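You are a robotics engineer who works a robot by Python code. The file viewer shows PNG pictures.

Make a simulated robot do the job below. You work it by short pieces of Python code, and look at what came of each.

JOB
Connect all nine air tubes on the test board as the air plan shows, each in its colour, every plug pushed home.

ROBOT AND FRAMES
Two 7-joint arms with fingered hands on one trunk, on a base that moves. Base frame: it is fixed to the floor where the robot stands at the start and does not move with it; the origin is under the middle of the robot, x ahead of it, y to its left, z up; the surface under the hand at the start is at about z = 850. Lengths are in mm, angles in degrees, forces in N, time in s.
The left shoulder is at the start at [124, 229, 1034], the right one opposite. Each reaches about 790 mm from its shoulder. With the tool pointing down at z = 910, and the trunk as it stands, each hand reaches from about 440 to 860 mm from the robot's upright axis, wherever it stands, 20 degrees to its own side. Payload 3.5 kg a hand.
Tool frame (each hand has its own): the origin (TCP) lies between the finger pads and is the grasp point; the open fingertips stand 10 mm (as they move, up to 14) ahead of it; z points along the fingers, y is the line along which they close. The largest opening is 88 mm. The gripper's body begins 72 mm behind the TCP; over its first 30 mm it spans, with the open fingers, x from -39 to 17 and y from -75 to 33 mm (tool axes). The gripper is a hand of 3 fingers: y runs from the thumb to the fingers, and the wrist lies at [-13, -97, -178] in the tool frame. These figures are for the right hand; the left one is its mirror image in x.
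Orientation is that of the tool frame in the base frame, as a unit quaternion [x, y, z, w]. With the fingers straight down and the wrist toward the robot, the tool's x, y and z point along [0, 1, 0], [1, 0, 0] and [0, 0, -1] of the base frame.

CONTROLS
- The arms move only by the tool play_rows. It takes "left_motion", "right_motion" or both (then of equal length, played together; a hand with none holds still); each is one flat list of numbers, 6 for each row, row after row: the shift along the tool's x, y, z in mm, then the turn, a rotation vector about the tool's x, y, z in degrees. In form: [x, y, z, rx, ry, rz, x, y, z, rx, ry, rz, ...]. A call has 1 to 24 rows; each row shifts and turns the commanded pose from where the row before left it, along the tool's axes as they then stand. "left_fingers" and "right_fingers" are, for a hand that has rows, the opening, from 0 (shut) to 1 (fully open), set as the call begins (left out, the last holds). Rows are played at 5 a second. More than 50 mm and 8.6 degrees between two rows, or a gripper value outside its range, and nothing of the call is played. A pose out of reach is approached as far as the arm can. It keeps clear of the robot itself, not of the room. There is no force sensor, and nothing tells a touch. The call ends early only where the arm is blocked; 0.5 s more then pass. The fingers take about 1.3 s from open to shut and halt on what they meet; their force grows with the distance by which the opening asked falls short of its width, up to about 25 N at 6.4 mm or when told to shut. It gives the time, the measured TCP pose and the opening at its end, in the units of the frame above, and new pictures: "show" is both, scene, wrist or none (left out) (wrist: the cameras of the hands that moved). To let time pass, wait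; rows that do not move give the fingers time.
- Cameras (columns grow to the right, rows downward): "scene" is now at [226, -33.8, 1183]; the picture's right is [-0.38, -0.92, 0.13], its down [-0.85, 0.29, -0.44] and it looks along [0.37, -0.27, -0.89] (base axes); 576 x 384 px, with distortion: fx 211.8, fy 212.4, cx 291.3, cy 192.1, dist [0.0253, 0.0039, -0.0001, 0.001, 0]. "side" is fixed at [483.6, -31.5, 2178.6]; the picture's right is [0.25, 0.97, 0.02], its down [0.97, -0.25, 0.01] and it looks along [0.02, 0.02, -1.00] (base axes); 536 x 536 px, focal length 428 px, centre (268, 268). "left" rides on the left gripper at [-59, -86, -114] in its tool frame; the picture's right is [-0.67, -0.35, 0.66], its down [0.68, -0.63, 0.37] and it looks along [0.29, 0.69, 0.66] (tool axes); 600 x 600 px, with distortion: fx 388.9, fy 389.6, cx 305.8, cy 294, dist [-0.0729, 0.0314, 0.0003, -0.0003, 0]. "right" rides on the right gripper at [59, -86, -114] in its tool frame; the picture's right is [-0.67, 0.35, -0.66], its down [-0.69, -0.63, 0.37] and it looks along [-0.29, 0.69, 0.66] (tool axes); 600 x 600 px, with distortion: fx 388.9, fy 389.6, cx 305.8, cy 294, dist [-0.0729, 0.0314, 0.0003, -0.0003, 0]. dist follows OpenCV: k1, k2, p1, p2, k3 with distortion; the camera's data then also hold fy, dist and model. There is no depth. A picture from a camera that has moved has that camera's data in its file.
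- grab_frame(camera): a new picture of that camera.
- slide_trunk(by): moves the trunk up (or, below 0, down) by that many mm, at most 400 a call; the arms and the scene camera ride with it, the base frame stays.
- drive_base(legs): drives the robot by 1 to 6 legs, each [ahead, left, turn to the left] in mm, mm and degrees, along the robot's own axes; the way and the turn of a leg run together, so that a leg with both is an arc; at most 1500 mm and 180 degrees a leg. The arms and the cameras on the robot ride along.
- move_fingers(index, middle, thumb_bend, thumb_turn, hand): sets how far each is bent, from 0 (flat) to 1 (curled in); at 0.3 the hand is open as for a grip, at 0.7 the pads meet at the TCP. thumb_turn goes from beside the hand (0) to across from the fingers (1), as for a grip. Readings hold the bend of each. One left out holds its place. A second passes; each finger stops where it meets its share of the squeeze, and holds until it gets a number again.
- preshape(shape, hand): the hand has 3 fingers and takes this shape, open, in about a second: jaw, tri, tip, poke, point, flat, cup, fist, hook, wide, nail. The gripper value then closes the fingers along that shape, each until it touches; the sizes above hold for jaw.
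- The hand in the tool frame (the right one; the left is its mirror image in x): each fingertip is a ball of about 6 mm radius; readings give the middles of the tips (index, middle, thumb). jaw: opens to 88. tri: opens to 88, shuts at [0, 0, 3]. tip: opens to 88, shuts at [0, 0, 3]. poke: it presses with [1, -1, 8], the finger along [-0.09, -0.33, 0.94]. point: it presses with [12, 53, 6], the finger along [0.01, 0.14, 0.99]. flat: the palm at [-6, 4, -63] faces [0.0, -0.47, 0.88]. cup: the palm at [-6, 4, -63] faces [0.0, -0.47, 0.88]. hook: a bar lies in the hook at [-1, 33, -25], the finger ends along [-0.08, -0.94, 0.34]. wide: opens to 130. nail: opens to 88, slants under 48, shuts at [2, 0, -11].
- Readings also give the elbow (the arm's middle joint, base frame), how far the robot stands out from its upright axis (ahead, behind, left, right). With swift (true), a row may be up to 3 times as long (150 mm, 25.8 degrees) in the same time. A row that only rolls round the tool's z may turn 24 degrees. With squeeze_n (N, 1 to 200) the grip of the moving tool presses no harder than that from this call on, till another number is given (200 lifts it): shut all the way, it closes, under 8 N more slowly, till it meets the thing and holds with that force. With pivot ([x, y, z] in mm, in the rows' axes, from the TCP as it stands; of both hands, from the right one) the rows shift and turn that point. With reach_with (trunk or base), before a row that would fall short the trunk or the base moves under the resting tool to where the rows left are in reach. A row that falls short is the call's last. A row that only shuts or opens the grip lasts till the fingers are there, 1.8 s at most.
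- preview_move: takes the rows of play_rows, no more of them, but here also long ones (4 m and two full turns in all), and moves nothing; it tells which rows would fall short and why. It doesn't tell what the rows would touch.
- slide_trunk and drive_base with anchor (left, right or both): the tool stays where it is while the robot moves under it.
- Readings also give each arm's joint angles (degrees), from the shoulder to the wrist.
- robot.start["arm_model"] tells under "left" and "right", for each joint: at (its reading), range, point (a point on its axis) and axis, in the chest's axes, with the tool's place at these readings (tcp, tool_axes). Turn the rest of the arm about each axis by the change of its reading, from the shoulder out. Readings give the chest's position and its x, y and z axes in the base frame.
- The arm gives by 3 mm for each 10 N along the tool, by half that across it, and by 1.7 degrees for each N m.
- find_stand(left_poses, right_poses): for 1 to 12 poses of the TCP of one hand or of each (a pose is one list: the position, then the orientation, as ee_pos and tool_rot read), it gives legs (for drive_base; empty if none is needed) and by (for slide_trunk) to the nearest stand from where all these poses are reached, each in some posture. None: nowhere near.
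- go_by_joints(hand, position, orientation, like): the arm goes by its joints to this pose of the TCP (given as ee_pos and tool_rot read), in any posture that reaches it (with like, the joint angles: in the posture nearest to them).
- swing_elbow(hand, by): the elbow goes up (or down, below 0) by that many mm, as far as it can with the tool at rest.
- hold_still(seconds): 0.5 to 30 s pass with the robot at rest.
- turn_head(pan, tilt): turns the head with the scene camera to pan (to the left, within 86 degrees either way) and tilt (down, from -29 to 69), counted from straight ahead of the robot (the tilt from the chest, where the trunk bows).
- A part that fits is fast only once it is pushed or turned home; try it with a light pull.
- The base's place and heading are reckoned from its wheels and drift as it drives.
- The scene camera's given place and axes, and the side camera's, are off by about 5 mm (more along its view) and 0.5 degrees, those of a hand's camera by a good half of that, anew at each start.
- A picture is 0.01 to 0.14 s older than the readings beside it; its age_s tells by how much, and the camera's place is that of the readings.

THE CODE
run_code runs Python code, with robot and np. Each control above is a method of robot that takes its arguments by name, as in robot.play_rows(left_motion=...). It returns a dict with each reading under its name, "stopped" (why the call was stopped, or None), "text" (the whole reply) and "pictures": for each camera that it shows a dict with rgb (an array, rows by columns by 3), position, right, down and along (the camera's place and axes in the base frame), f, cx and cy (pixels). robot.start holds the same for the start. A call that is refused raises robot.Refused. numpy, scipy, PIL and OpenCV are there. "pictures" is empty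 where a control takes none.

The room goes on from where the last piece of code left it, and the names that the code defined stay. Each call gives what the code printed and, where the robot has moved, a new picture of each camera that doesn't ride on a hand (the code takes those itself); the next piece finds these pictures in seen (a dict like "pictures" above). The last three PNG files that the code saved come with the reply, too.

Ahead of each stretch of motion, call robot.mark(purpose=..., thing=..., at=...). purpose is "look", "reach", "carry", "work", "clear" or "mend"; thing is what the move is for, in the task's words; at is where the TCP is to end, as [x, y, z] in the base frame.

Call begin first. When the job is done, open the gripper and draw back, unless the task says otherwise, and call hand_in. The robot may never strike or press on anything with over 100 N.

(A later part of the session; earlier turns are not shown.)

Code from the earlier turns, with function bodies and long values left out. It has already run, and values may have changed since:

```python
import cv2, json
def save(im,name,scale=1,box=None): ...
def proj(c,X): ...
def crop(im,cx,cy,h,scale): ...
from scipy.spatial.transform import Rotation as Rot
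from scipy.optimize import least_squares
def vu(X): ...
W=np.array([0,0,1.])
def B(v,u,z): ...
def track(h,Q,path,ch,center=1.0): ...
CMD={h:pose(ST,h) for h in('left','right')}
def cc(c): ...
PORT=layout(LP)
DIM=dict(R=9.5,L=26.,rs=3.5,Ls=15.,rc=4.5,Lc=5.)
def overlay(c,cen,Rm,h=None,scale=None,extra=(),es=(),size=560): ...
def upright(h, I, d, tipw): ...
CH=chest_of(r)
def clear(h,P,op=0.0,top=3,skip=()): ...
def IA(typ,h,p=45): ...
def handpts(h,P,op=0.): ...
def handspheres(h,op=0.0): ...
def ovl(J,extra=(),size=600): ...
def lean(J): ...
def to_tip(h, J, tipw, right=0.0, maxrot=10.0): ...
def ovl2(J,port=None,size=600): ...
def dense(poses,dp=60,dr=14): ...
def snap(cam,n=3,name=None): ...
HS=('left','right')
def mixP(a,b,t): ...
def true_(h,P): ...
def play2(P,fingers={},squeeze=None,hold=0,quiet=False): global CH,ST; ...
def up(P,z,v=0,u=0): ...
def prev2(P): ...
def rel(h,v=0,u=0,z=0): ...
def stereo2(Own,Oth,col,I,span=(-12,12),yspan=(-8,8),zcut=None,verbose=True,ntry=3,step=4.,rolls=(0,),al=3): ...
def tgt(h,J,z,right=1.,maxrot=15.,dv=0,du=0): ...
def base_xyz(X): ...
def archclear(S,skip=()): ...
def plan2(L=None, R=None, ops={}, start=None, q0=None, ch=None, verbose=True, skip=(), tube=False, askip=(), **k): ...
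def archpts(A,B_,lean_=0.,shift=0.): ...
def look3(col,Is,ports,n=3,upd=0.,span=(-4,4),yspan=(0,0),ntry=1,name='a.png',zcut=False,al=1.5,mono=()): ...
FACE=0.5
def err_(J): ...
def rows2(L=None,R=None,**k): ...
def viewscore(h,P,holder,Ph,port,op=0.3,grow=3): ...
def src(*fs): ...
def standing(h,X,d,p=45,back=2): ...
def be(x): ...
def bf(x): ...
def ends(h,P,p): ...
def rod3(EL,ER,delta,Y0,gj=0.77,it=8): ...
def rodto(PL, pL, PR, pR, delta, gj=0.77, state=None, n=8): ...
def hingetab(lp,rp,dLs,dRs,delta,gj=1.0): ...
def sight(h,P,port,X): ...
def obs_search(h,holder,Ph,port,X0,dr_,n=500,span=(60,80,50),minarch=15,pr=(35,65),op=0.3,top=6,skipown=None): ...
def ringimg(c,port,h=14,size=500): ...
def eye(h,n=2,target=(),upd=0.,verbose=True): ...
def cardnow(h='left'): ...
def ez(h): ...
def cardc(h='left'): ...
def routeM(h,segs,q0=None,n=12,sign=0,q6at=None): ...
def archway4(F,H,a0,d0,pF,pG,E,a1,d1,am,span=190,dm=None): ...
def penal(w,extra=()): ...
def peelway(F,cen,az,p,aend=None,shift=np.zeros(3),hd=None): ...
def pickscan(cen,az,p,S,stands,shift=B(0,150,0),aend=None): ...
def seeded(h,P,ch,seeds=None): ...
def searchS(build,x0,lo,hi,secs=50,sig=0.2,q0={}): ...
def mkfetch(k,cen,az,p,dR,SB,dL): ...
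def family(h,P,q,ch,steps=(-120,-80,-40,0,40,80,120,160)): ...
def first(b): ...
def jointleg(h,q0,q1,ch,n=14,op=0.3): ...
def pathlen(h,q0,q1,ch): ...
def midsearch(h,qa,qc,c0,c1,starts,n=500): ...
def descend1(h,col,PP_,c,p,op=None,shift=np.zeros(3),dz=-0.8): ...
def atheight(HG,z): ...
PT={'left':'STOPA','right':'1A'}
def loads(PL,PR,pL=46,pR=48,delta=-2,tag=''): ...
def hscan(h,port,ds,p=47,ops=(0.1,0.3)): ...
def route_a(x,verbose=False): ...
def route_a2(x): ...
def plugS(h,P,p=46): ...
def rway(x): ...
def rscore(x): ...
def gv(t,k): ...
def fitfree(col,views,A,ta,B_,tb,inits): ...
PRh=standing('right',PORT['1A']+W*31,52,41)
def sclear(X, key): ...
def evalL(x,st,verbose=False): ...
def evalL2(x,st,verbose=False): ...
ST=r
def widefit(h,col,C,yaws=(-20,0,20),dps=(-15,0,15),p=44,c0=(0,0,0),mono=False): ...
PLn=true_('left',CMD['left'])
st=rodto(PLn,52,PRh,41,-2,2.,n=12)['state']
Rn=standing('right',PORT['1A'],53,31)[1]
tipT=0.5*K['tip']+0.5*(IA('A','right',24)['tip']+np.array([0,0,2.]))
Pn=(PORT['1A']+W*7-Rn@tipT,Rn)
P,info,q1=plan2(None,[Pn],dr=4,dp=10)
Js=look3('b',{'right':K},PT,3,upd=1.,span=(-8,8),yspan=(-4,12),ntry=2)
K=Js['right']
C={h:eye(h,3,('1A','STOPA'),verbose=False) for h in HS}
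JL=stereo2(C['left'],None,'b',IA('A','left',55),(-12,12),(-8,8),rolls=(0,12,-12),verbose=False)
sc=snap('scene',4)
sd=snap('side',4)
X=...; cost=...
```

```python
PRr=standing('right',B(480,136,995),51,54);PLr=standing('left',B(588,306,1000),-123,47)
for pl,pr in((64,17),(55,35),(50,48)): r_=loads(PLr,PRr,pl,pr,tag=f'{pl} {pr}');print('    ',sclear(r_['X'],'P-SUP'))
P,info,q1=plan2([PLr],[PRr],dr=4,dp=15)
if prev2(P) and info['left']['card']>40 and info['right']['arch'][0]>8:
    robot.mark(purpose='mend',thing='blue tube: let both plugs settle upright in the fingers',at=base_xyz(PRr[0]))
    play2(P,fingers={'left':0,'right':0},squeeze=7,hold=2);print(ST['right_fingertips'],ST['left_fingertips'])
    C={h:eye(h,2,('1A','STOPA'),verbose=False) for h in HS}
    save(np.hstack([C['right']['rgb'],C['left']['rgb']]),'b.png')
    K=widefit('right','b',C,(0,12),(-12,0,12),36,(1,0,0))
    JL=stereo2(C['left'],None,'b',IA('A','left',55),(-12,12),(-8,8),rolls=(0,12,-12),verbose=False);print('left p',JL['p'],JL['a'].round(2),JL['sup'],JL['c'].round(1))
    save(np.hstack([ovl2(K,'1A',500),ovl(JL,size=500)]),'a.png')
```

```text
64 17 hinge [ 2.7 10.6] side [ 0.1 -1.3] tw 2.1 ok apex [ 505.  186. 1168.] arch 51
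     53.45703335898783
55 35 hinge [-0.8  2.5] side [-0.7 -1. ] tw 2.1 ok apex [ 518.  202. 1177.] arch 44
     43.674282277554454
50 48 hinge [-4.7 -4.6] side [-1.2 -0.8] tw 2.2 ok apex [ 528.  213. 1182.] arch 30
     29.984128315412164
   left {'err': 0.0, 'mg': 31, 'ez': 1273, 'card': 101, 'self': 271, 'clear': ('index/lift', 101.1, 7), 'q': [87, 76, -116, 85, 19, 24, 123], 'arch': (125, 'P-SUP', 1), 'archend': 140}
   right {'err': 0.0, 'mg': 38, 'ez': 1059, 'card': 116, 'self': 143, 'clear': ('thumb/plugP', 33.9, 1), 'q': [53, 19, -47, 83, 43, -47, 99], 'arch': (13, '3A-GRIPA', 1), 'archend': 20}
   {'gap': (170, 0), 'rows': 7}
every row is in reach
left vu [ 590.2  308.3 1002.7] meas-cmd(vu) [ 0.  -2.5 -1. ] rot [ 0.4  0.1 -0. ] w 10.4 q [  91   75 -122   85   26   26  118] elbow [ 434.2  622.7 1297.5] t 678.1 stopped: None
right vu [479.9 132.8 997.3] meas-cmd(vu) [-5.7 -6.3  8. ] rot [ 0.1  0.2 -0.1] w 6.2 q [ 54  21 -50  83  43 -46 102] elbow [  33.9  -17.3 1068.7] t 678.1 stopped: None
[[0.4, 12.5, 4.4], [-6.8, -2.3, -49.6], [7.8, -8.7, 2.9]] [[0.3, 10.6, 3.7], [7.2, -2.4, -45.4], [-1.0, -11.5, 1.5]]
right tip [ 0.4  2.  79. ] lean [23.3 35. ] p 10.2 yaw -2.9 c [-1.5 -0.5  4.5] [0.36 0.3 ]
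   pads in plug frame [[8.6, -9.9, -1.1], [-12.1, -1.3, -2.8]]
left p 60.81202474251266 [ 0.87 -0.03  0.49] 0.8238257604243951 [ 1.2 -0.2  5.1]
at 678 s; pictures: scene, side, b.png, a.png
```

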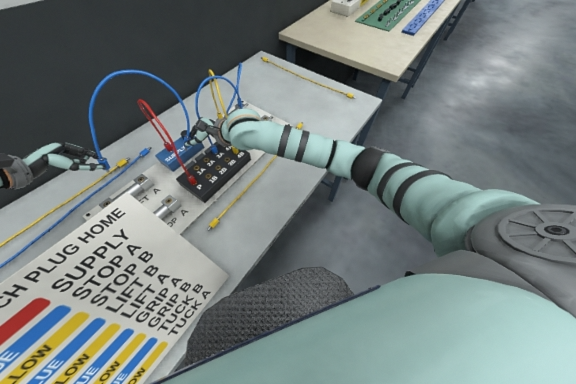

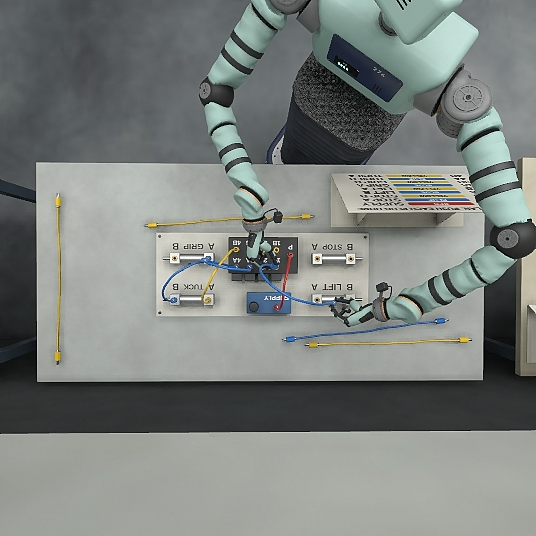

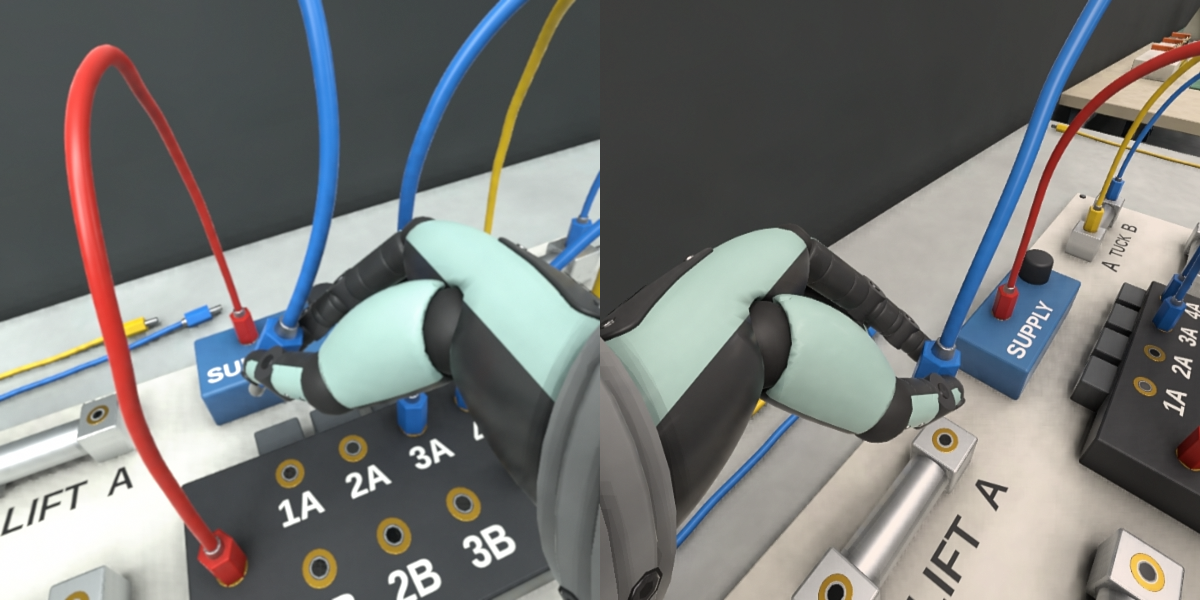

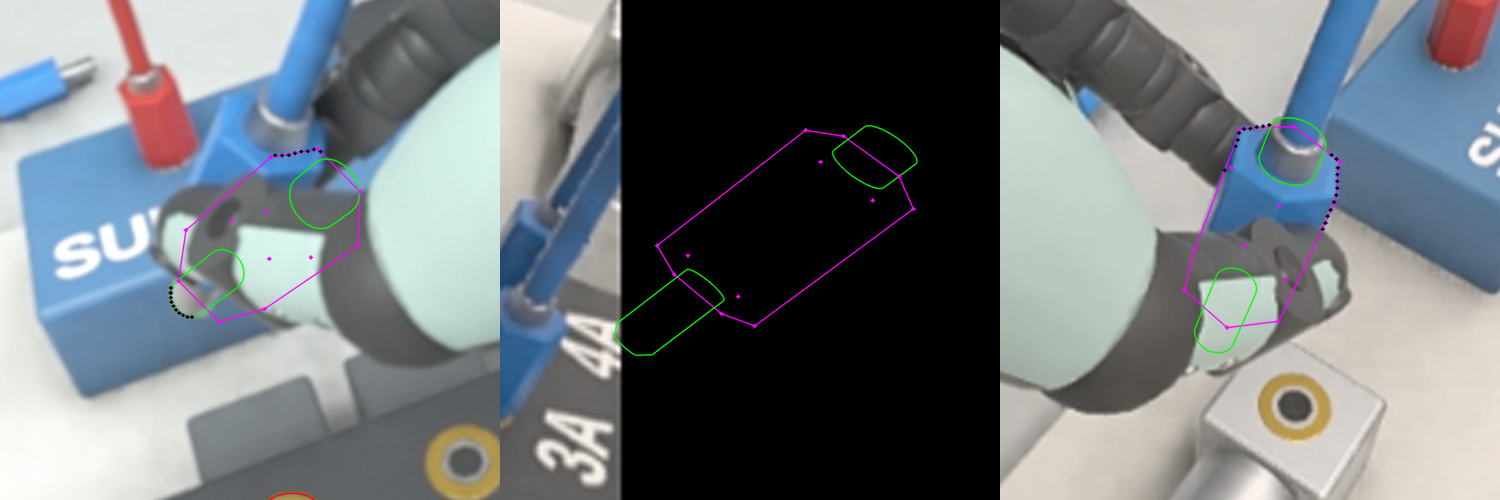

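```python
JR=stereo2(C['right'],None,'b',Js['right'],(-8,16),(-4,16),rolls=(0,12,-12),verbose=False);print('right p',JR['p'],JR['a'].round(2),JR['sup'],JR['c'].round(1));save(ovl(JR,size=600),'a.png')
for Xr,pr_,Xl,pl_ in((B(480,136,1010),56,B(570,320,950),47),(B(475,125,1020),58,B(570,330,950),45),(B(470,120,1030),58,B(560,335,950),45)):
    A_=standing('left',Xl,-125,pl_);B2=standing('right',Xr,51,pr_)
    for pl,pr in((61,22),(55,35),(50,48)): r_=loads(A_,B2,pl,pr,tag=f'{pl} {pr}')
    plan2([A_],[B2],dr=4,dp=15)
```

```text
right p 22.252701043226402 [-0.38 -0.01  0.93] 0.5529393184083429 [ 8.8  0.7 -0.2]
61 22 hinge [-3.2 21. ] side [-3.  -3.8] tw 6.0 ok apex [ 496.  188. 1156.] arch 47
55 35 hinge [-5.6 15.6] side [-3.5 -3. ] tw 5.8 ok apex [ 507.  199. 1161.] arch 38
50 48 hinge [-9.1  9. ] side [-3.9 -2.4] tw 5.8 ok apex [ 518.  210. 1163.] arch 25
   left {'err': 0.0, 'mg': 28, 'ez': 1252, 'card': 86, 'self': 270, 'clear': ('index/lift', 51.1, 5), 'q': [76, 75, -110, 84, 22, 25, 113], 'arch': (143, 'P-SUP', 1), 'archend': 156}
   right {'err': 0.0, 'mg': 43, 'ez': 1062, 'card': 151, 'self': 145, 'clear': ('middle/plug3A', 74.7, 1), 'q': [53, 20, -46, 84, 44, -47, 100], 'arch': (20, '3A-GRIPA', 1), 'archend': 22}
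   {'gap': (190, 1), 'rows': 5}
61 22 hinge [ 2.2 30.6] side [-3.6 -5.6] tw 7.0 ok apex [ 494.  188. 1155.] arch 48
55 35 hinge [ 0.1 24.8] side [-4.1 -4.5] tw 6.6 ok apex [ 505.  198. 1160.] arch 46
50 48 hinge [-3.3 17.7] side [-4.5 -3.5] tw 6.5 ok apex [ 515.  208. 1162.] arch 36
   left {'err': 0.0, 'mg': 28, 'ez': 1258, 'card': 90, 'self': 270, 'clear': ('index/lift', 51.1, 5), 'q': [77, 76, -111, 86, 21, 24, 113], 'arch': (144, 'P-SUP', 1), 'archend': 166}
   right {'err': 0.0, 'mg': 44, 'ez': 1063, 'card': 151, 'self': 149, 'clear': ('middle/plug3A', 75.4, 1), 'q': [52, 22, -45, 86, 46, -45, 99], 'arch': (17, '4B-TUCKA', 5), 'archend': 17}
   {'gap': (190, 0), 'rows': 5}
61 22 hinge [ 4.  35.2] side [-4.5 -7.3] tw 8.2 ok apex [ 480.  172. 1159.] arch 48
55 35 hinge [ 2.  29.3] side [-5.1 -5.8] tw 7.8 ok apex [ 491.  182. 1163.] arch 49
50 48 hinge [-1.3 22.1] side [-5.5 -4.5] tw 7.6 ok apex [ 511.  210. 1165.] arch 44
   left {'err': 0.0, 'mg': 28, 'ez': 1259, 'card': 91, 'self': 270, 'clear': ('index/lift', 51.3, 6), 'q': [76, 78, -109, 89, 21, 22, 113], 'arch': (144, 'P-SUP', 1), 'archend': 170}
   right {'err': 0.0, 'mg': 44, 'ez': 1066, 'card': 151, 'self': 149, 'clear': ('middle/plug3A', 75.9, 1), 'q': [52, 23, -44, 88, 47, -47, 99], 'arch': (18, '4B-TUCKA', 5), 'archend': 19}
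   {'gap': (190, 0), 'rows': 6}
at 678 s; pictures: a.png
```

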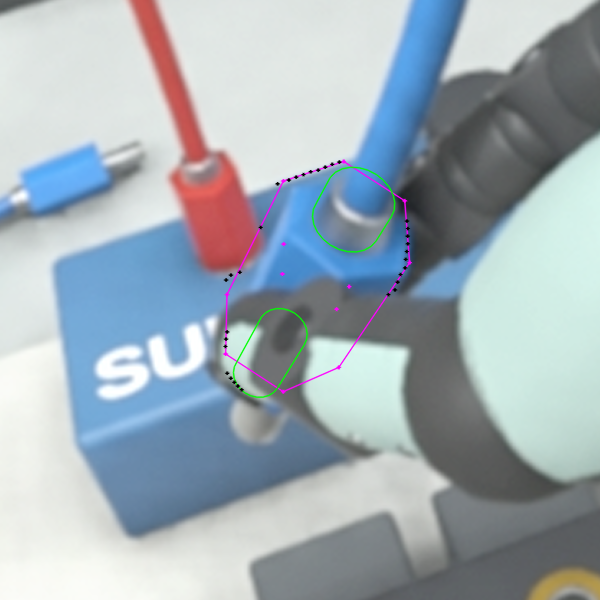

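```python
A_=standing('left',B(570,330,950),-125,45);B2=standing('right',B(476,128,1020),50,58)
P,info,q1=plan2([A_],[B2],dr=4,dp=15,verbose=False)
robot.mark(purpose='mend',thing='blue tube: let both plugs settle upright in the fingers',at=base_xyz(B2[0]))
play2(P,hold=10);print(ST['right_fingertips'],ST['left_fingertips'],ST['right_bend'])
C={h:eye(h,2,('1A','STOPA'),verbose=False) for h in HS}
save(np.hstack([C['right']['rgb'],C['left']['rgb']]),'b.png')
JR=widefit('right','b',C,(0,12),(-10,0,10),34,(2,0,0),mono=True)
JL=stereo2(C['left'],None,'b',IA('A','left',55),(-12,12),(-8,8),rolls=(0,12,-12),verbose=False);print('left p',JL['p'],JL['a'].round(2),JL['sup'],JL['c'].round(1))
save(np.hstack([ovl(JR,size=600),ovl(JL,size=600)]),'a.png')
```

```text
left vu [571.6 332.5 953.9] meas-cmd(vu) [-0.6 -2.2  0.2] rot [ 0.3  0.2 -0.1] w 10.7 q [  81   76 -116   86   27   25  108] elbow [ 430.5  636.6 1269. ] t 681.1 stopped: None
right vu [ 475.6  125.  1022.3] meas-cmd(vu) [-5.9 -6.   8.1] rot [ 0.2 -0.  -0.2] w 6.0 q [ 53  22 -47  86  44 -46 103] elbow [  24.7  -22.8 1066.2] t 681.1 stopped: None
[[0.4, 12.5, 4.4], [-6.8, -2.3, -49.6], [7.8, -8.7, 2.9]] [[0.3, 10.6, 3.7], [7.2, -2.4, -45.4], [-0.2, -11.3, 2.6]] [0.62, 1.0, 0.69, 0.97]
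right tip [-12.6 -16.5 102.3] lean [ 1.1 12.6] p 47.4 yaw -7.1 c [2.8 0.5 1.1] [0.52]
   pads in plug frame [[7.7, -9.7, 2.4], [-9.8, 3.9, -1.4]]
left p 62.34980610763104 [ 0.88 -0.05  0.46] 0.8601485987246293 [ 1.8 -0.8  5.1]
at 681 s; pictures: scene, side, b.png, a.png
```

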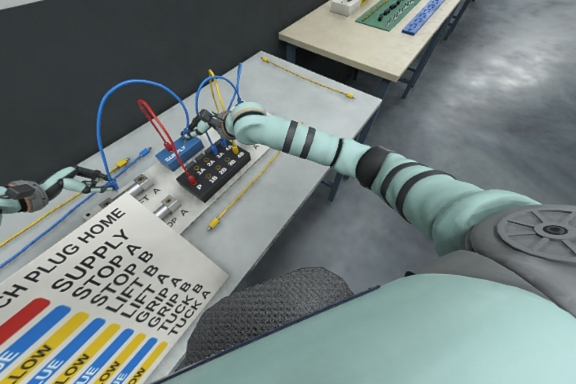

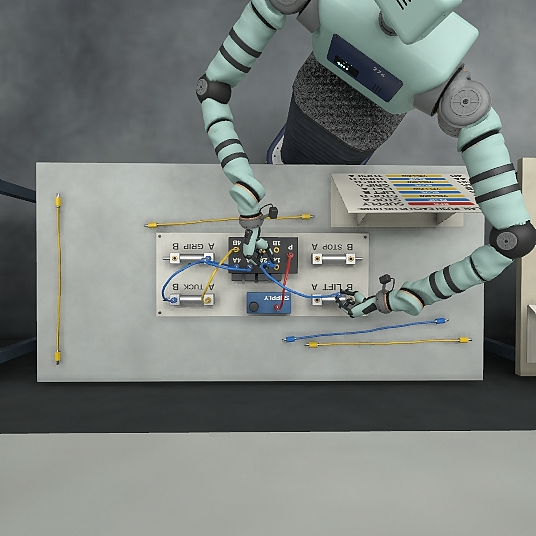

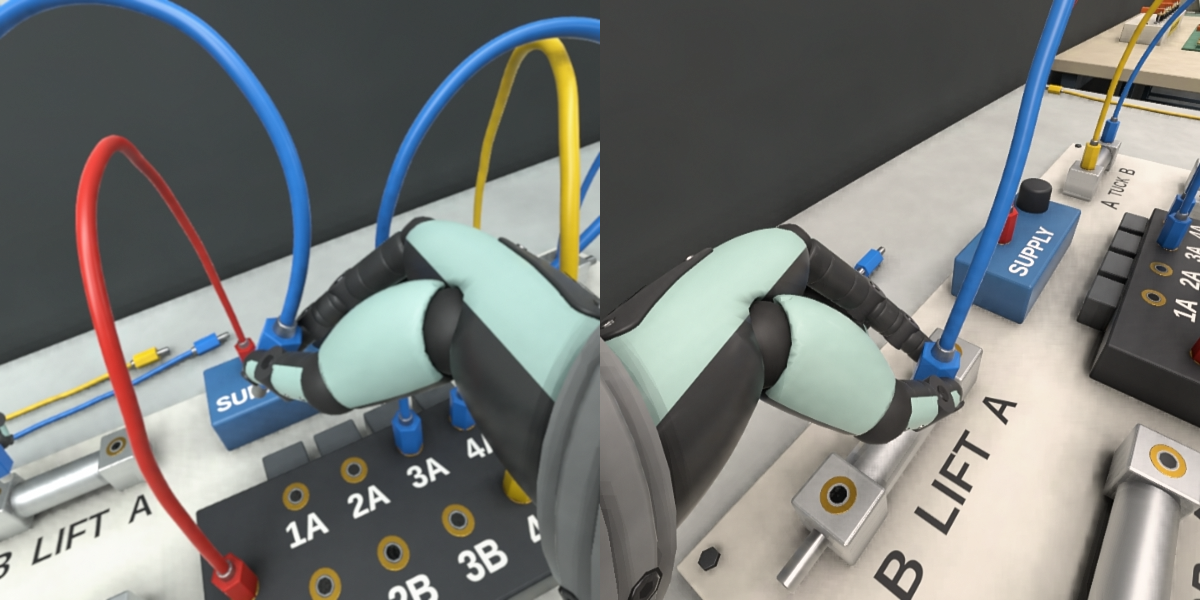

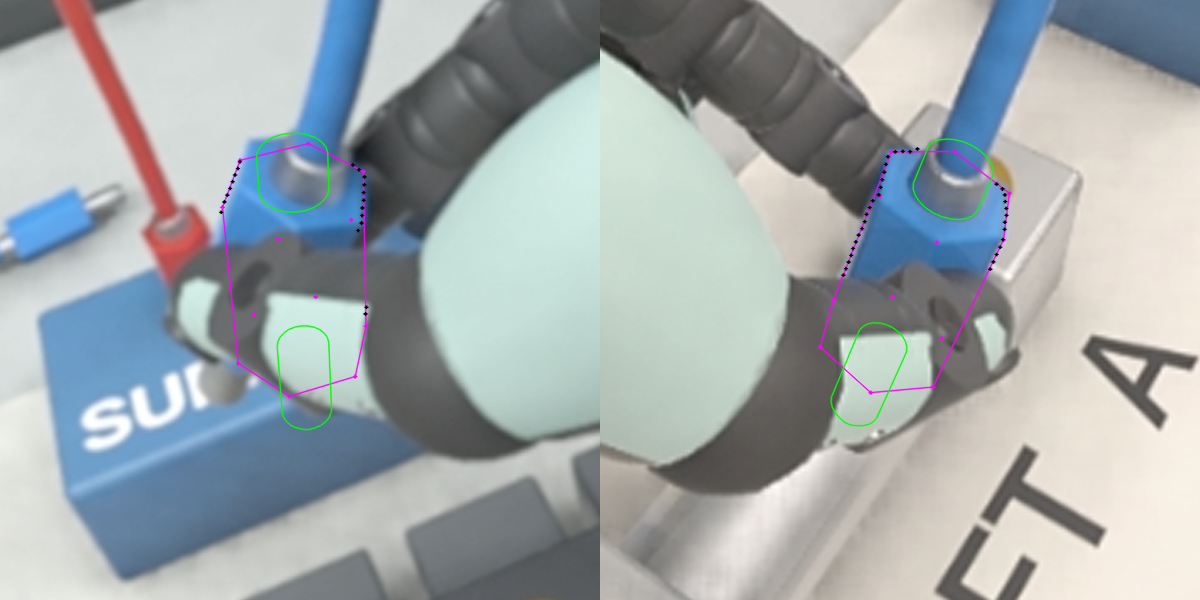

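```python
C={h:eye(h,4,('1A','STOPA'),verbose=False) for h in HS};sc=snap('scene',4)
im=cv2.resize(crop(C['right'],278,355,55,8),(880,880));im=(255*(im/255.)**0.7).astype(np.uint8)
for g_ in range(230,334,10):
    x_=int((g_-223)*8);cv2.putText(im,str(g_),(x_-12,12),0,0.4,(255,255,0),1);cv2.line(im,(x_,14),(x_,22),(255,255,0))
for g_ in range(310,410,10):
    y_=int((g_-300)*8);cv2.putText(im,str(g_),(0,y_+4),0,0.4,(255,255,0),1);cv2.line(im,(26,y_),(34,y_),(255,255,0))
save(np.hstack([im,cv2.resize(crop(sc,195,128,30,14),(880,880))]),'a.png');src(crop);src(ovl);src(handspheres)
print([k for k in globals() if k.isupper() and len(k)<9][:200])
```

```text
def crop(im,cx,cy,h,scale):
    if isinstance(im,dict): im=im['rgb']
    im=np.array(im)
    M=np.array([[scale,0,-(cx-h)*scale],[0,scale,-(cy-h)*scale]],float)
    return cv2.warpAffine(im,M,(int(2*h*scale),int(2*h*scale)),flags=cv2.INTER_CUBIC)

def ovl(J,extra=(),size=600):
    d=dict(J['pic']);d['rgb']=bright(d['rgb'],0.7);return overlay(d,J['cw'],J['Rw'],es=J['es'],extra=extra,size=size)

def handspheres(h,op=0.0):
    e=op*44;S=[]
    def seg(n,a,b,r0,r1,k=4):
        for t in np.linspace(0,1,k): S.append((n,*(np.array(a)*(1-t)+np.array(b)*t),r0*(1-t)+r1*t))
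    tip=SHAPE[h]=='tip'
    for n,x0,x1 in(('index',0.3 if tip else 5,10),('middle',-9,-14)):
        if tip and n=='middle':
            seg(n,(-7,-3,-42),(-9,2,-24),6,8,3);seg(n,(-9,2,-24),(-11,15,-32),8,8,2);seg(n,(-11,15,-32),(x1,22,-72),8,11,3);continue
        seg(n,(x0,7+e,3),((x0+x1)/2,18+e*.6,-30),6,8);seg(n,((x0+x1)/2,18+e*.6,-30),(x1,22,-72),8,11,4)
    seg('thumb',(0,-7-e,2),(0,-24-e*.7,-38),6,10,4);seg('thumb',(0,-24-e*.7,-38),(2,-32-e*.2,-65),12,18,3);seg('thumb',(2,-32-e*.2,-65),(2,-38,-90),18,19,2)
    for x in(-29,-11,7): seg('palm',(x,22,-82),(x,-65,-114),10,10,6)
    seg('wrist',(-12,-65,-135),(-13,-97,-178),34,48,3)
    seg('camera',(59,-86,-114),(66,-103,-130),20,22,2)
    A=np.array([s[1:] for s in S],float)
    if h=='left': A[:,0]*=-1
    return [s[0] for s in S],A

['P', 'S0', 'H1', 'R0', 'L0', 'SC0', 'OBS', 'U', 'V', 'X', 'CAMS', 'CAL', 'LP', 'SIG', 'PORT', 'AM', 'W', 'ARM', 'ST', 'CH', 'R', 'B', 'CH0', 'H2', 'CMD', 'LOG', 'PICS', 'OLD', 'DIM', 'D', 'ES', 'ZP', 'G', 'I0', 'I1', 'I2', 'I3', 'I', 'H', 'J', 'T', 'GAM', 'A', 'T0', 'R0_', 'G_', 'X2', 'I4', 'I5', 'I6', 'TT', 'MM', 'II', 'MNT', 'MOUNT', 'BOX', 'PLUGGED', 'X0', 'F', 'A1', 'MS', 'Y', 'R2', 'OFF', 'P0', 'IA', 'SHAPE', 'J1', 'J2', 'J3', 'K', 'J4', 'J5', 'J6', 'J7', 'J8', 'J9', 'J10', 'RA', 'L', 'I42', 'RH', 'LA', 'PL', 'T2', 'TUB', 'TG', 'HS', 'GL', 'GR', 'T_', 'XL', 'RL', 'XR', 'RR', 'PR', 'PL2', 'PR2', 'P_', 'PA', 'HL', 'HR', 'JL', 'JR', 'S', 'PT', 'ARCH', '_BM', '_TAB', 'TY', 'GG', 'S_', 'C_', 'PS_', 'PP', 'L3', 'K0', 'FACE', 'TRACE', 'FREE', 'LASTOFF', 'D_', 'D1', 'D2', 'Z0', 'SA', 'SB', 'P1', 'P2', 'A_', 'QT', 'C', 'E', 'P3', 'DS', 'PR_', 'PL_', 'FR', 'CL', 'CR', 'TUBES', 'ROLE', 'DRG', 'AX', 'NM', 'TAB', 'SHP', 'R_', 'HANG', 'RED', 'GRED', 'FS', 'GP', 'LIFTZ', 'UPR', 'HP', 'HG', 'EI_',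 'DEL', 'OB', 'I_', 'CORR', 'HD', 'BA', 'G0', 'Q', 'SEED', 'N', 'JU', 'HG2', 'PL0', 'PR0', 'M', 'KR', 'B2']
at 681 s; pictures: a.png
```

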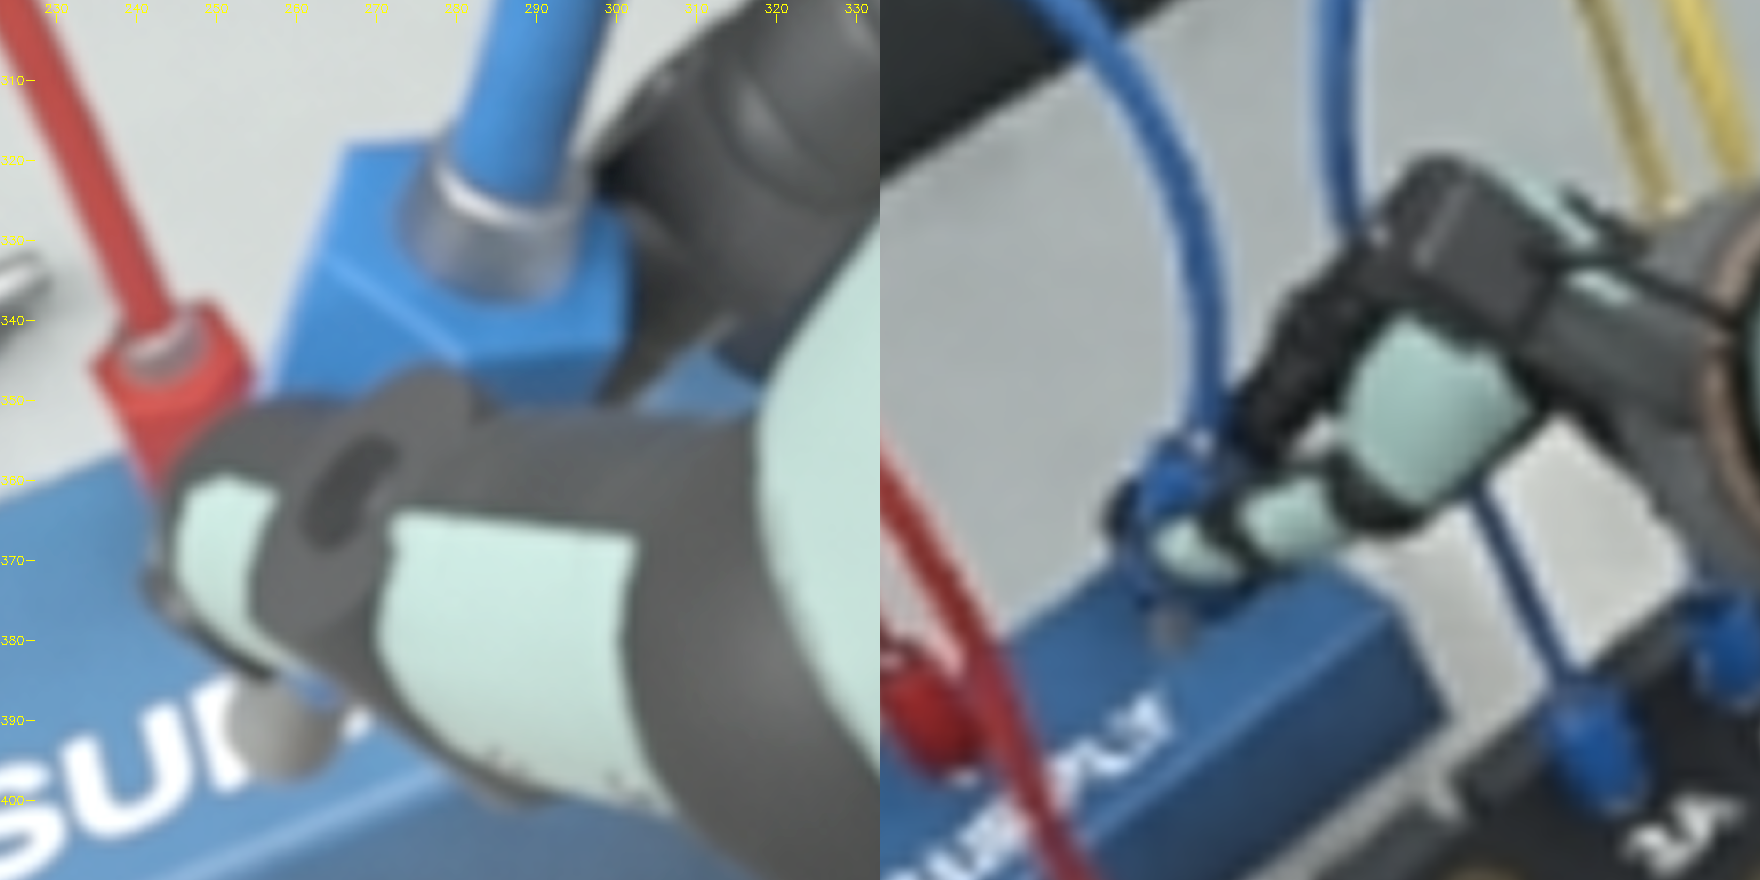

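```python
print(DIM);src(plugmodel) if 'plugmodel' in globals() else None
Cc=C['right'];k=cc(Cc);pts=np.array([[266.1,318.1],[263.6,332.5],[281.4,345],[300.5,342.5],[300.8,326.9],[258.6,390.6]])
tp,tR=Cc['tool'];I=Js['right'];best=None
rc=DIM.get('R',8.) if isinstance(DIM,dict) else 8.
def model(x,k0,sg):
    Rm=I['R']@Rot.from_rotvec(x[3:]).as_matrix();c_=I['c']+x[:3];an=np.radians(60*(k0+sg*np.arange(5)))
    loc=np.vstack([np.c_[RC*np.cos(an),RC*np.sin(an),np.full(5,-HL_)],[0,0,24.]]);return tp+(c_+loc@Rm.T)@tR.T,c_,Rm
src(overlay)
```

```text
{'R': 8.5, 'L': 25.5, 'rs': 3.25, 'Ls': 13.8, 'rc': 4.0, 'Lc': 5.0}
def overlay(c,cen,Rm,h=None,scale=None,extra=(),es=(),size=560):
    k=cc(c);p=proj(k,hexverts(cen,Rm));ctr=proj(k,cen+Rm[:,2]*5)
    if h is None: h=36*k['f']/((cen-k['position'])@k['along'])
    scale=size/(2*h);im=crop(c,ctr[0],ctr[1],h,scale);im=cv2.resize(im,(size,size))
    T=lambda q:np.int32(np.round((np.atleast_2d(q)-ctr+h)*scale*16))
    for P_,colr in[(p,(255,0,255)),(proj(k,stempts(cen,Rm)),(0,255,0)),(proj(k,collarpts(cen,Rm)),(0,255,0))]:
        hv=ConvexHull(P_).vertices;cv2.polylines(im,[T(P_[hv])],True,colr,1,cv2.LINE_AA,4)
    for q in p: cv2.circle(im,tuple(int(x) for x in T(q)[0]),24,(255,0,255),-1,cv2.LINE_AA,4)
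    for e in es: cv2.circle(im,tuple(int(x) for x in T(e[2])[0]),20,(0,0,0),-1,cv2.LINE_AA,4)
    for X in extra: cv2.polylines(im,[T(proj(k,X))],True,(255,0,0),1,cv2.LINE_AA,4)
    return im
at 681 s; pictures: none, as the robot has not moved
```

```python
RC,HL_=8.5,12.75
for k0 in range(6):
  for sg in(1,-1):
    s=least_squares(lambda x:np.r_[(proj(k,model(x,k0,sg)[0])-pts).ravel(),x[:3]/3],np.zeros(6))
    if best is None or s.cost<best[0].cost: best=(s,k0,sg)
s,k0,sg=best;_,c_,Rm=model(s.x,k0,sg);a=Rm[:,2];print(s.cost,'c',c_.round(1),'a',a.round(2),'p %.1f yaw %.1f'%(np.degrees(np.arctan2(-a[0],a[2])),np.degrees(np.arcsin(a[1]))))
T_=np.array(ST['right_fingertips'])[[0,2]];loc=(T_-c_)@Rm;print(loc.round(1),np.degrees(np.arctan2(loc[:,1],loc[:,0])).round(),np.hypot(loc[:,0],loc[:,1]).round(1),'world lean',vu(tR@a*57.3))
IR=dict(c=c_,R=Rm,a=a,tip=c_+26.55*a);save(overlay(Cc,tp+tR@c_,tR@Rm,size=700),'a.png')
```

```text
1.1559854517269696 c [5.2 2.1 4.4] a [-0.47 -0.22  0.85] p 28.8 yaw -12.9
[[  9.    7.1  -0.1]
 [-10.1  -4.7  -0.1]] [  38. -155.] [11.5 11.2] world lean [  7.4  29.1 -48.8]
at 681 s; pictures: a.png
```

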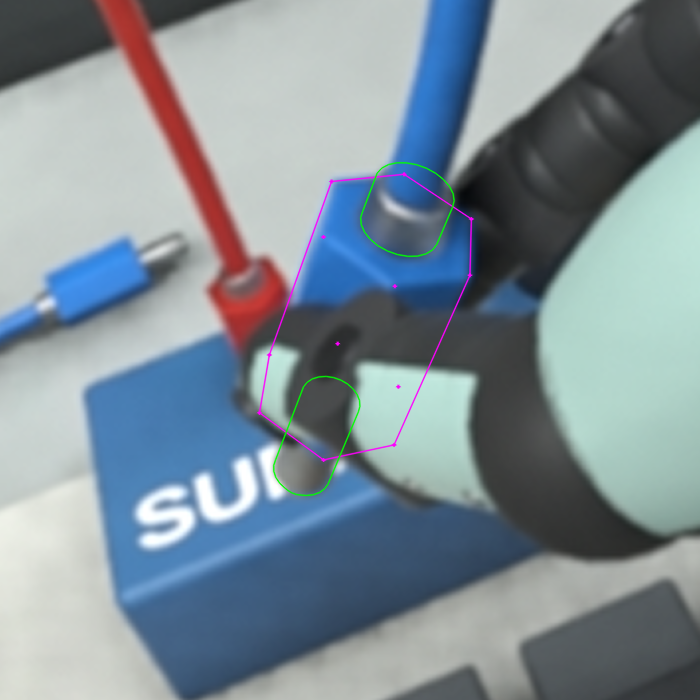

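```python
def loadsI(PL,IL,PR,IR,delta=-2,tag=''):
    # as loads, for plugs that sit askew in the fingers
    def virt(h,P,I):
        a=P[1]@I['a'];y=P[1][:,1];y=y-a*(y@a);y/=np.linalg.norm(y);A=IA('A',h,45)['a'];Tm=np.stack([A,[0,1.,0],np.cross(A,[0,1.,0])],1);R_=np.stack([a,y,np.cross(a,y)],1)@Tm.T
        return P[0]+P[1]@I['c']-R_@IA('A',h,45)['c'],R_
    return loads(virt('left',PL,IL),virt('right',PR,IR),45,45,delta,tag)
IL=JL
for d in(45,52,58):
    Pq=upright('right',IR,d,PORT['1A']+W*5);print(d,[ (clear('right',up(Pq,z),0.1,1)[0],round(archclear(handpts('right',up(Pq,z),0.1))[0])) for z in(20,0,-19)],archclear(handpts('right',Pq,0.1))[1])
Pq=upright('right',IR,52,PORT['1A']+W*5)
for x in([586,285,1000,-120,62],[575,295,1005,-122,62],[570,295,1010,-122,60]):
    Po=standing('left',B(*x[:3]),x[3],x[4]);r_=loadsI(Po,IL,Pq,IR,tag=str(x));print('   ',round(sclear(r_['X'],'P-SUP')),np.round(viewscore('left',Po,'right',Pq,'1A',0.1),2),round(sight('left',Po,'1A',r_['X'])))
    plan2([Po,Po],[up(Pq,35,-6,-8),Pq],dr=5,dp=20)
```

```text
45 [(('thumb/plugP', 34.2), 16), (('thumb/manifold', 22.1), 15), (('thumb/manifold', 3.1), 13)] 3A-GRIPA
52 [(('thumb/plugP', 35.8), 8), (('thumb/manifold', 22.1), 6), (('thumb/manifold', 3.1), 5)] 3A-GRIPA
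58 [(('thumb/plugP', 37.2), 0), (('thumb/manifold', 22.1), -1), (('thumb/manifold', 3.1), -2)] 3A-GRIPA
[586, 285, 1000, -120, 62] hinge [ -2.4 -24.9] side [0.8 0.9] tw -5.1 ok apex [ 548.  206. 1155.] arch 16
    16 [   1.    331.9  -104.1    40.17] 64
   left {'err': 0.0, 'mg': 33, 'ez': 1240, 'card': 77, 'self': 276, 'clear': ('index/lift', 54.4, 1), 'q': [72, 73, -101, 80, 27, 31, 117], 'arch': (120, 'P-SUP', 9), 'archend': 120}
   right {'err': 0.0, 'mg': 42, 'ez': 1069, 'card': 128, 'self': 152, 'clear': ('thumb/manifold', 22.4, 10), 'q': [62, 19, -64, 69, 49, -35, 68], 'arch': (6, '3A-GRIPA', 10), 'archend': 6}
   {'gap': (169, 10), 'rows': 10}
[575, 295, 1005, -122, 62] hinge [ -0.8 -23.8] side [ 0.1 -0.9] tw -2.4 ok apex [ 538.  212. 1157.] arch 16
    16 [   1.    342.19 -102.     39.82] 64
   left {'err': 0.0, 'mg': 33, 'ez': 1246, 'card': 81, 'self': 277, 'clear': ('index/lift', 54.7, 1), 'q': [73, 76, -101, 83, 25, 33, 117], 'arch': (131, 'P-SUP', 9), 'archend': 131}
   right {'err': 0.0, 'mg': 42, 'ez': 1069, 'card': 128, 'self': 152, 'clear': ('thumb/manifold', 22.4, 10), 'q': [62, 19, -64, 69, 49, -35, 68], 'arch': (6, '3A-GRIPA', 10), 'archend': 6}
   {'gap': (173, 10), 'rows': 10}
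[570, 295, 1010, -122, 60] hinge [ -1.4 -25.6] side [ 0.1 -1.7] tw -1.7 ok apex [ 533.  208. 1160.] arch 20
    20 [   1.    343.71 -100.63   41.29] 57
   left {'err': 0.0, 'mg': 33, 'ez': 1256, 'card': 88, 'self': 277, 'clear': ('index/lift', 55.1, 1), 'q': [75, 77, -103, 86, 25, 30, 118], 'arch': (131, 'P-SUP', 10), 'archend': 131}
   right {'err': 0.0, 'mg': 42, 'ez': 1069, 'card': 128, 'self': 152, 'clear': ('thumb/manifold', 22.4, 10), 'q': [62, 19, -64, 69, 49, -35, 68], 'arch': (6, '3A-GRIPA', 10), 'archend': 6}
   {'gap': (171, 10), 'rows': 10}
at 681 s; pictures: none, as the robot has not moved
```

```python
Pq=upright('right',IR,45,PORT['1A']+W*7);Po=standing('left',B(578,300,1000),-122,62);r_=loadsI(Po,IL,Pq,IR);print(sclear(r_['X'],'P-SUP'))
P,info,q1=plan2([mixP(true_('left',CMD['left']),Po,0.8),Po],[up(Pq,38,-6,-8),Pq],dr=5,dp=20)
if prev2(P) and info['right']['arch'][0]>6:
    robot.mark(purpose='carry',thing='blue plug to port 1A',at=base_xyz(Pq[0]))
    play2(P);print(ST['right_fingertips'],ST['left_fingertips'])
    Js=look3('b',{'right':IR},PT,3,upd=1.,span=(-8,4),yspan=(-4,4),ntry=2)
```

```text
hinge [ -1.2 -21.7] side [-0.2 -0.1] tw -0.9 ok apex [ 540.  219. 1154.] arch 11
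10.686313662330903
   left {'err': 0.0, 'mg': 33, 'ez': 1242, 'card': 79, 'self': 277, 'clear': ('index/lift', 53.8, 1), 'q': [72, 75, -101, 82, 24, 34, 117], 'arch': (135, 'P-SUP', 10), 'archend': 135}
   right {'err': 0.0, 'mg': 39, 'ez': 1068, 'card': 113, 'self': 142, 'clear': ('thumb/manifold', 24.4, 10), 'q': [59, 16, -59, 73, 37, -44, 81], 'arch': (15, '3A-GRIPA', 10), 'archend': 15}
   {'gap': (178, 10), 'rows': 10}
every row is in reach
left vu [ 578.9  300.8 1004. ] meas-cmd(vu) [-1.4 -4.3  0.9] rot [0.1 0.4 0.1] w 10.7 q [  78   75 -110   83   32   36  110] elbow [ 432.8  635.5 1262.8] t 683.5 stopped: None
right vu [486.5 143.8 930.3] meas-cmd(vu) [-5.8 -5.8  8.4] rot [-0.1  0.2 -0. ] w 6.2 q [ 60  18 -62  74  37 -43  84] elbow [  60.1   -3.3 1083.2] t 683.5 stopped: None
[[0.4, 12.5, 4.4], [-6.8, -2.3, -49.6], [7.8, -8.7, 2.9]] [[-0.4, 11.1, 3.1], [7.2, -2.4, -45.4], [-0.2, -11.3, 2.6]]
right tip-1A [3.1 2.3 6.4] (coarse [3.1 2.7 6.8] ) lean [3.6 5.2] p 22.7 yaw -11.4 along 0.4 sup [0.41 0.87] med 0.20 true-cmd [-7.1 -5.1  9.4] nfix 6 3
at 684 s; pictures: scene, side, a.png
```

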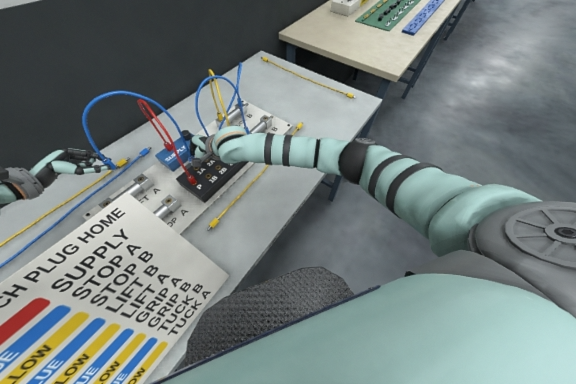

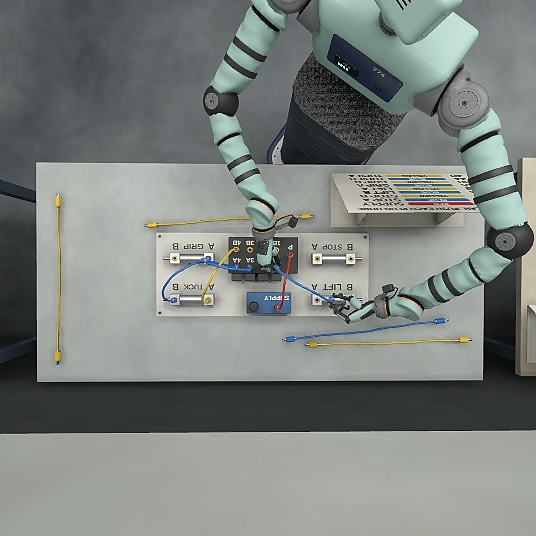

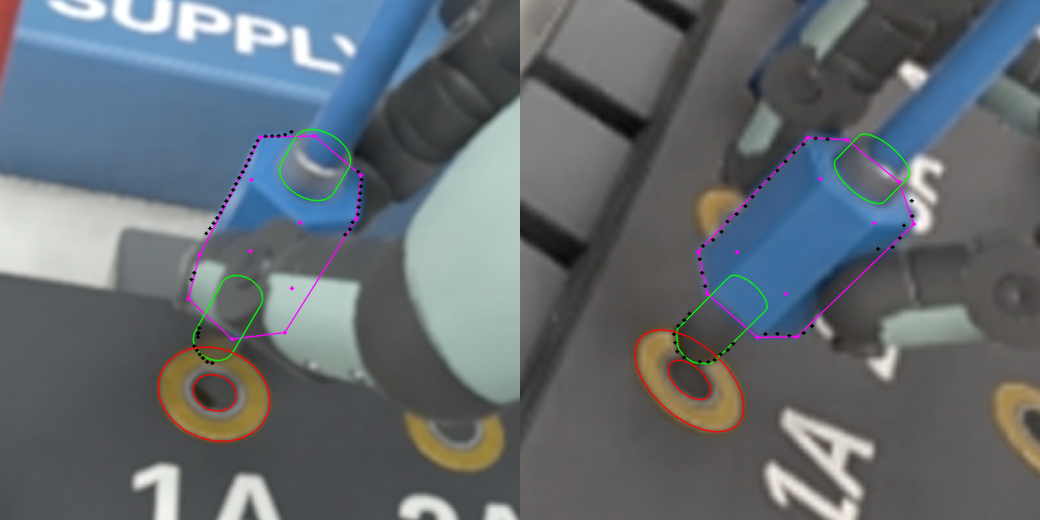

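```python
J=Js['right'];T_=tgt('right',J,FACE+1.5,0.3,dv=-0.4,du=-0.4)
rows2(None,[mixP(true_('right',CMD['right']),T_,0.65),T_]);print(ST['right_fingertips'])
Js=look3('b',Js,PT,3,span=(-4,0))
```

```text
right vu [482.5 142.3 926.7] meas-cmd(vu) [-6.7 -5.4  8.9] rot [0.2 0.1 0.1] w 6.2 q [ 61  18 -62  74  38 -45  84] elbow [  60.8   -4.5 1087.2] t 684.8 stopped: None
[[0.4, 12.5, 4.4], [-6.8, -2.3, -49.6], [7.8, -8.7, 2.9]]
right tip-1A [-0.4  0.2  2.2] (coarse [-0.1  0.8  2.7] ) lean [1.9 4. ] p 22.7 yaw -11.8 along 0.6 sup [0.49 0.89] med 0.20 true-cmd [-6.9 -4.5  9.9] nfix 5 4
at 685 s; pictures: scene, side, a.png
```

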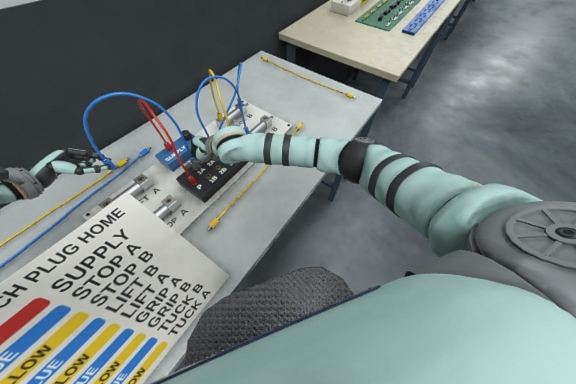

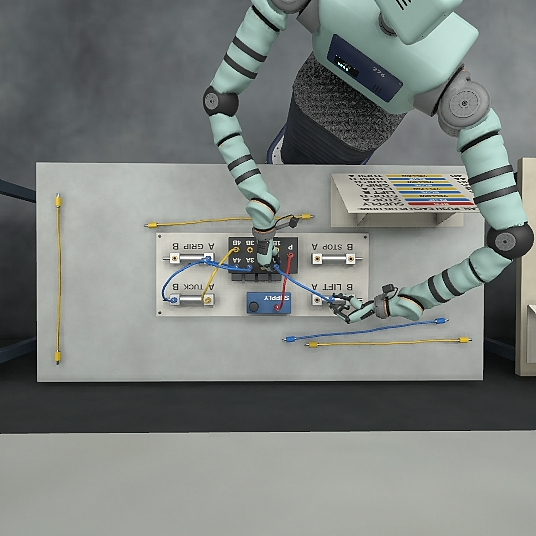

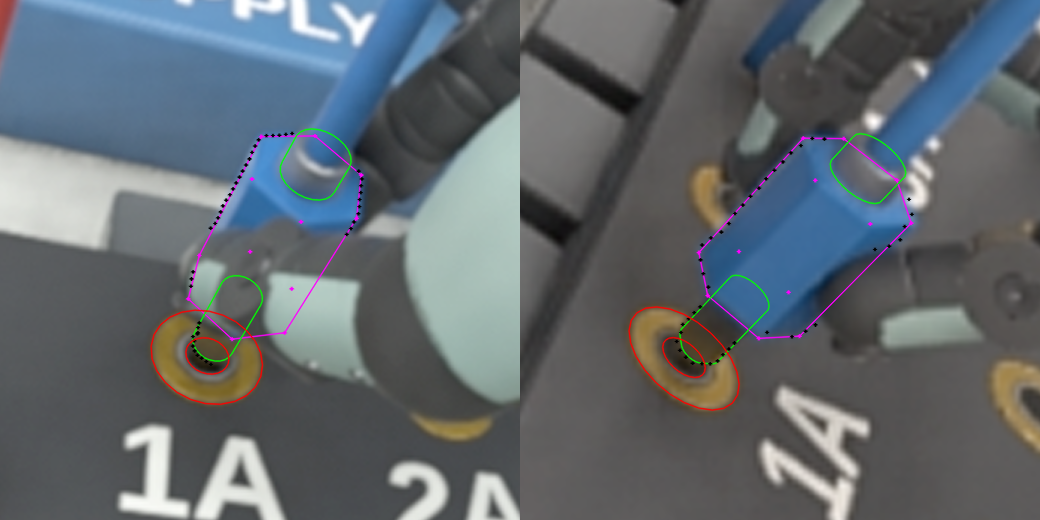

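```python
J=Js['right'];robot.mark(purpose='work',thing='blue plug into port 1A',at=base_xyz(tgt('right',J,-13,1.)[0]))
rows2(None,[tgt('right',J,FACE+z,f,du=-0.2,dv=-0.1) for z,f in((0.8,0.3),(-0.5,0.5),(-1.8,0.7),(-3,0.8))]);print(ST['right_fingertips'])
Js=look3('b',Js,PT,3,span=(0,0),zcut=True)
```

```text
right vu [484.2 142.9 922.1] meas-cmd(vu) [-6.1 -6.   8.5] rot [0.2 0.3 0.1] w 6.2 q [ 62  17 -63  73  38 -48  84] elbow [6.5900e+01 5.0000e-01 1.0878e+03] t 686.0 stopped: None
[[0.4, 12.5, 4.4], [-6.8, -2.3, -49.6], [7.8, -8.7, 2.9]]
right tip-1A [ 0.3  0.2 -1.6] (coarse [ 0.3  0.1 -1.6] ) lean [1.6 2.5] p 20.6 yaw -11.4 along 0.3 sup [0.5  0.88] med 0.16 true-cmd [-6.9 -5.1 10.1] nfix 5 3
at 686 s; pictures: scene, side, a.png
```

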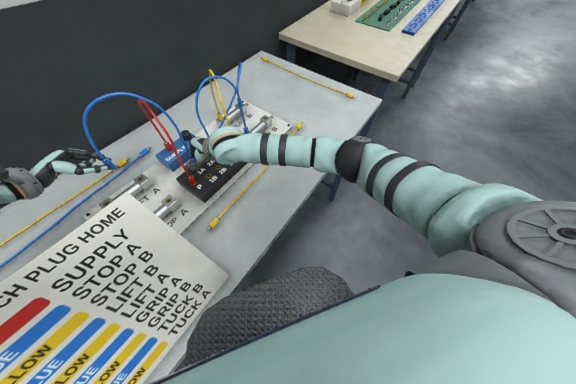

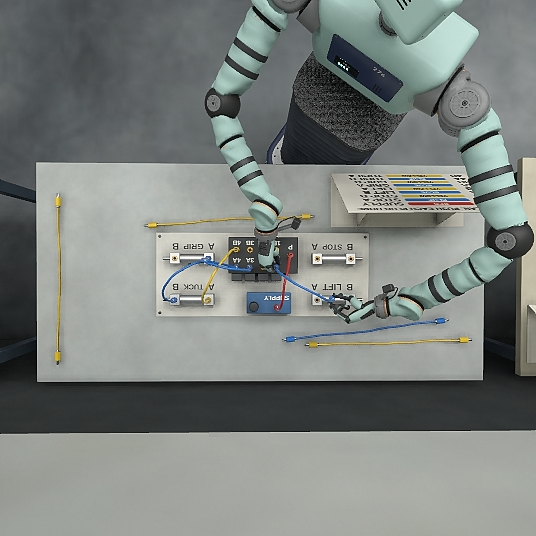

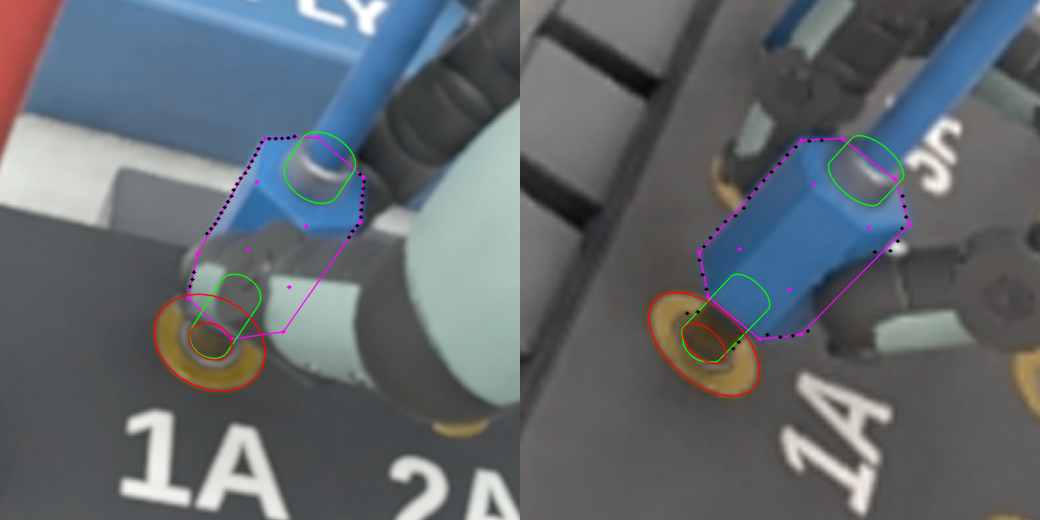

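```python
rows2(None,[rel('right',0.5,0.7,-1.6),rel('right',0.7,1.0,-3.4),rel('right',0.7,1.0,-5.2)]);print(ST['right_fingertips'])
Js=look3('b',Js,PT,3,span=(0,0),zcut=True)
```

```text
right vu [484.9 144.  920.1] meas-cmd(vu) [-6.1 -5.9 11.7] rot [0.1 0.3 0.1] w 6.3 q [ 62  16 -63  72  38 -47  84] elbow [  66.1    2.8 1087. ] t 687.0 stopped: None
[[0.4, 12.5, 4.4], [-6.8, -2.3, -49.6], [7.8, -8.7, 2.9]]
right tip-1A [ 0.8  0.4 -4. ] (coarse [ 0.7  0.5 -4. ] ) lean [1.6 1.6] p 21.6 yaw -11.2 along -0.6 sup [0.52 0.86] med 0.15 true-cmd [-7.1 -5.4 12.2] nfix 5 4
at 687 s; pictures: scene, side, a.png
```

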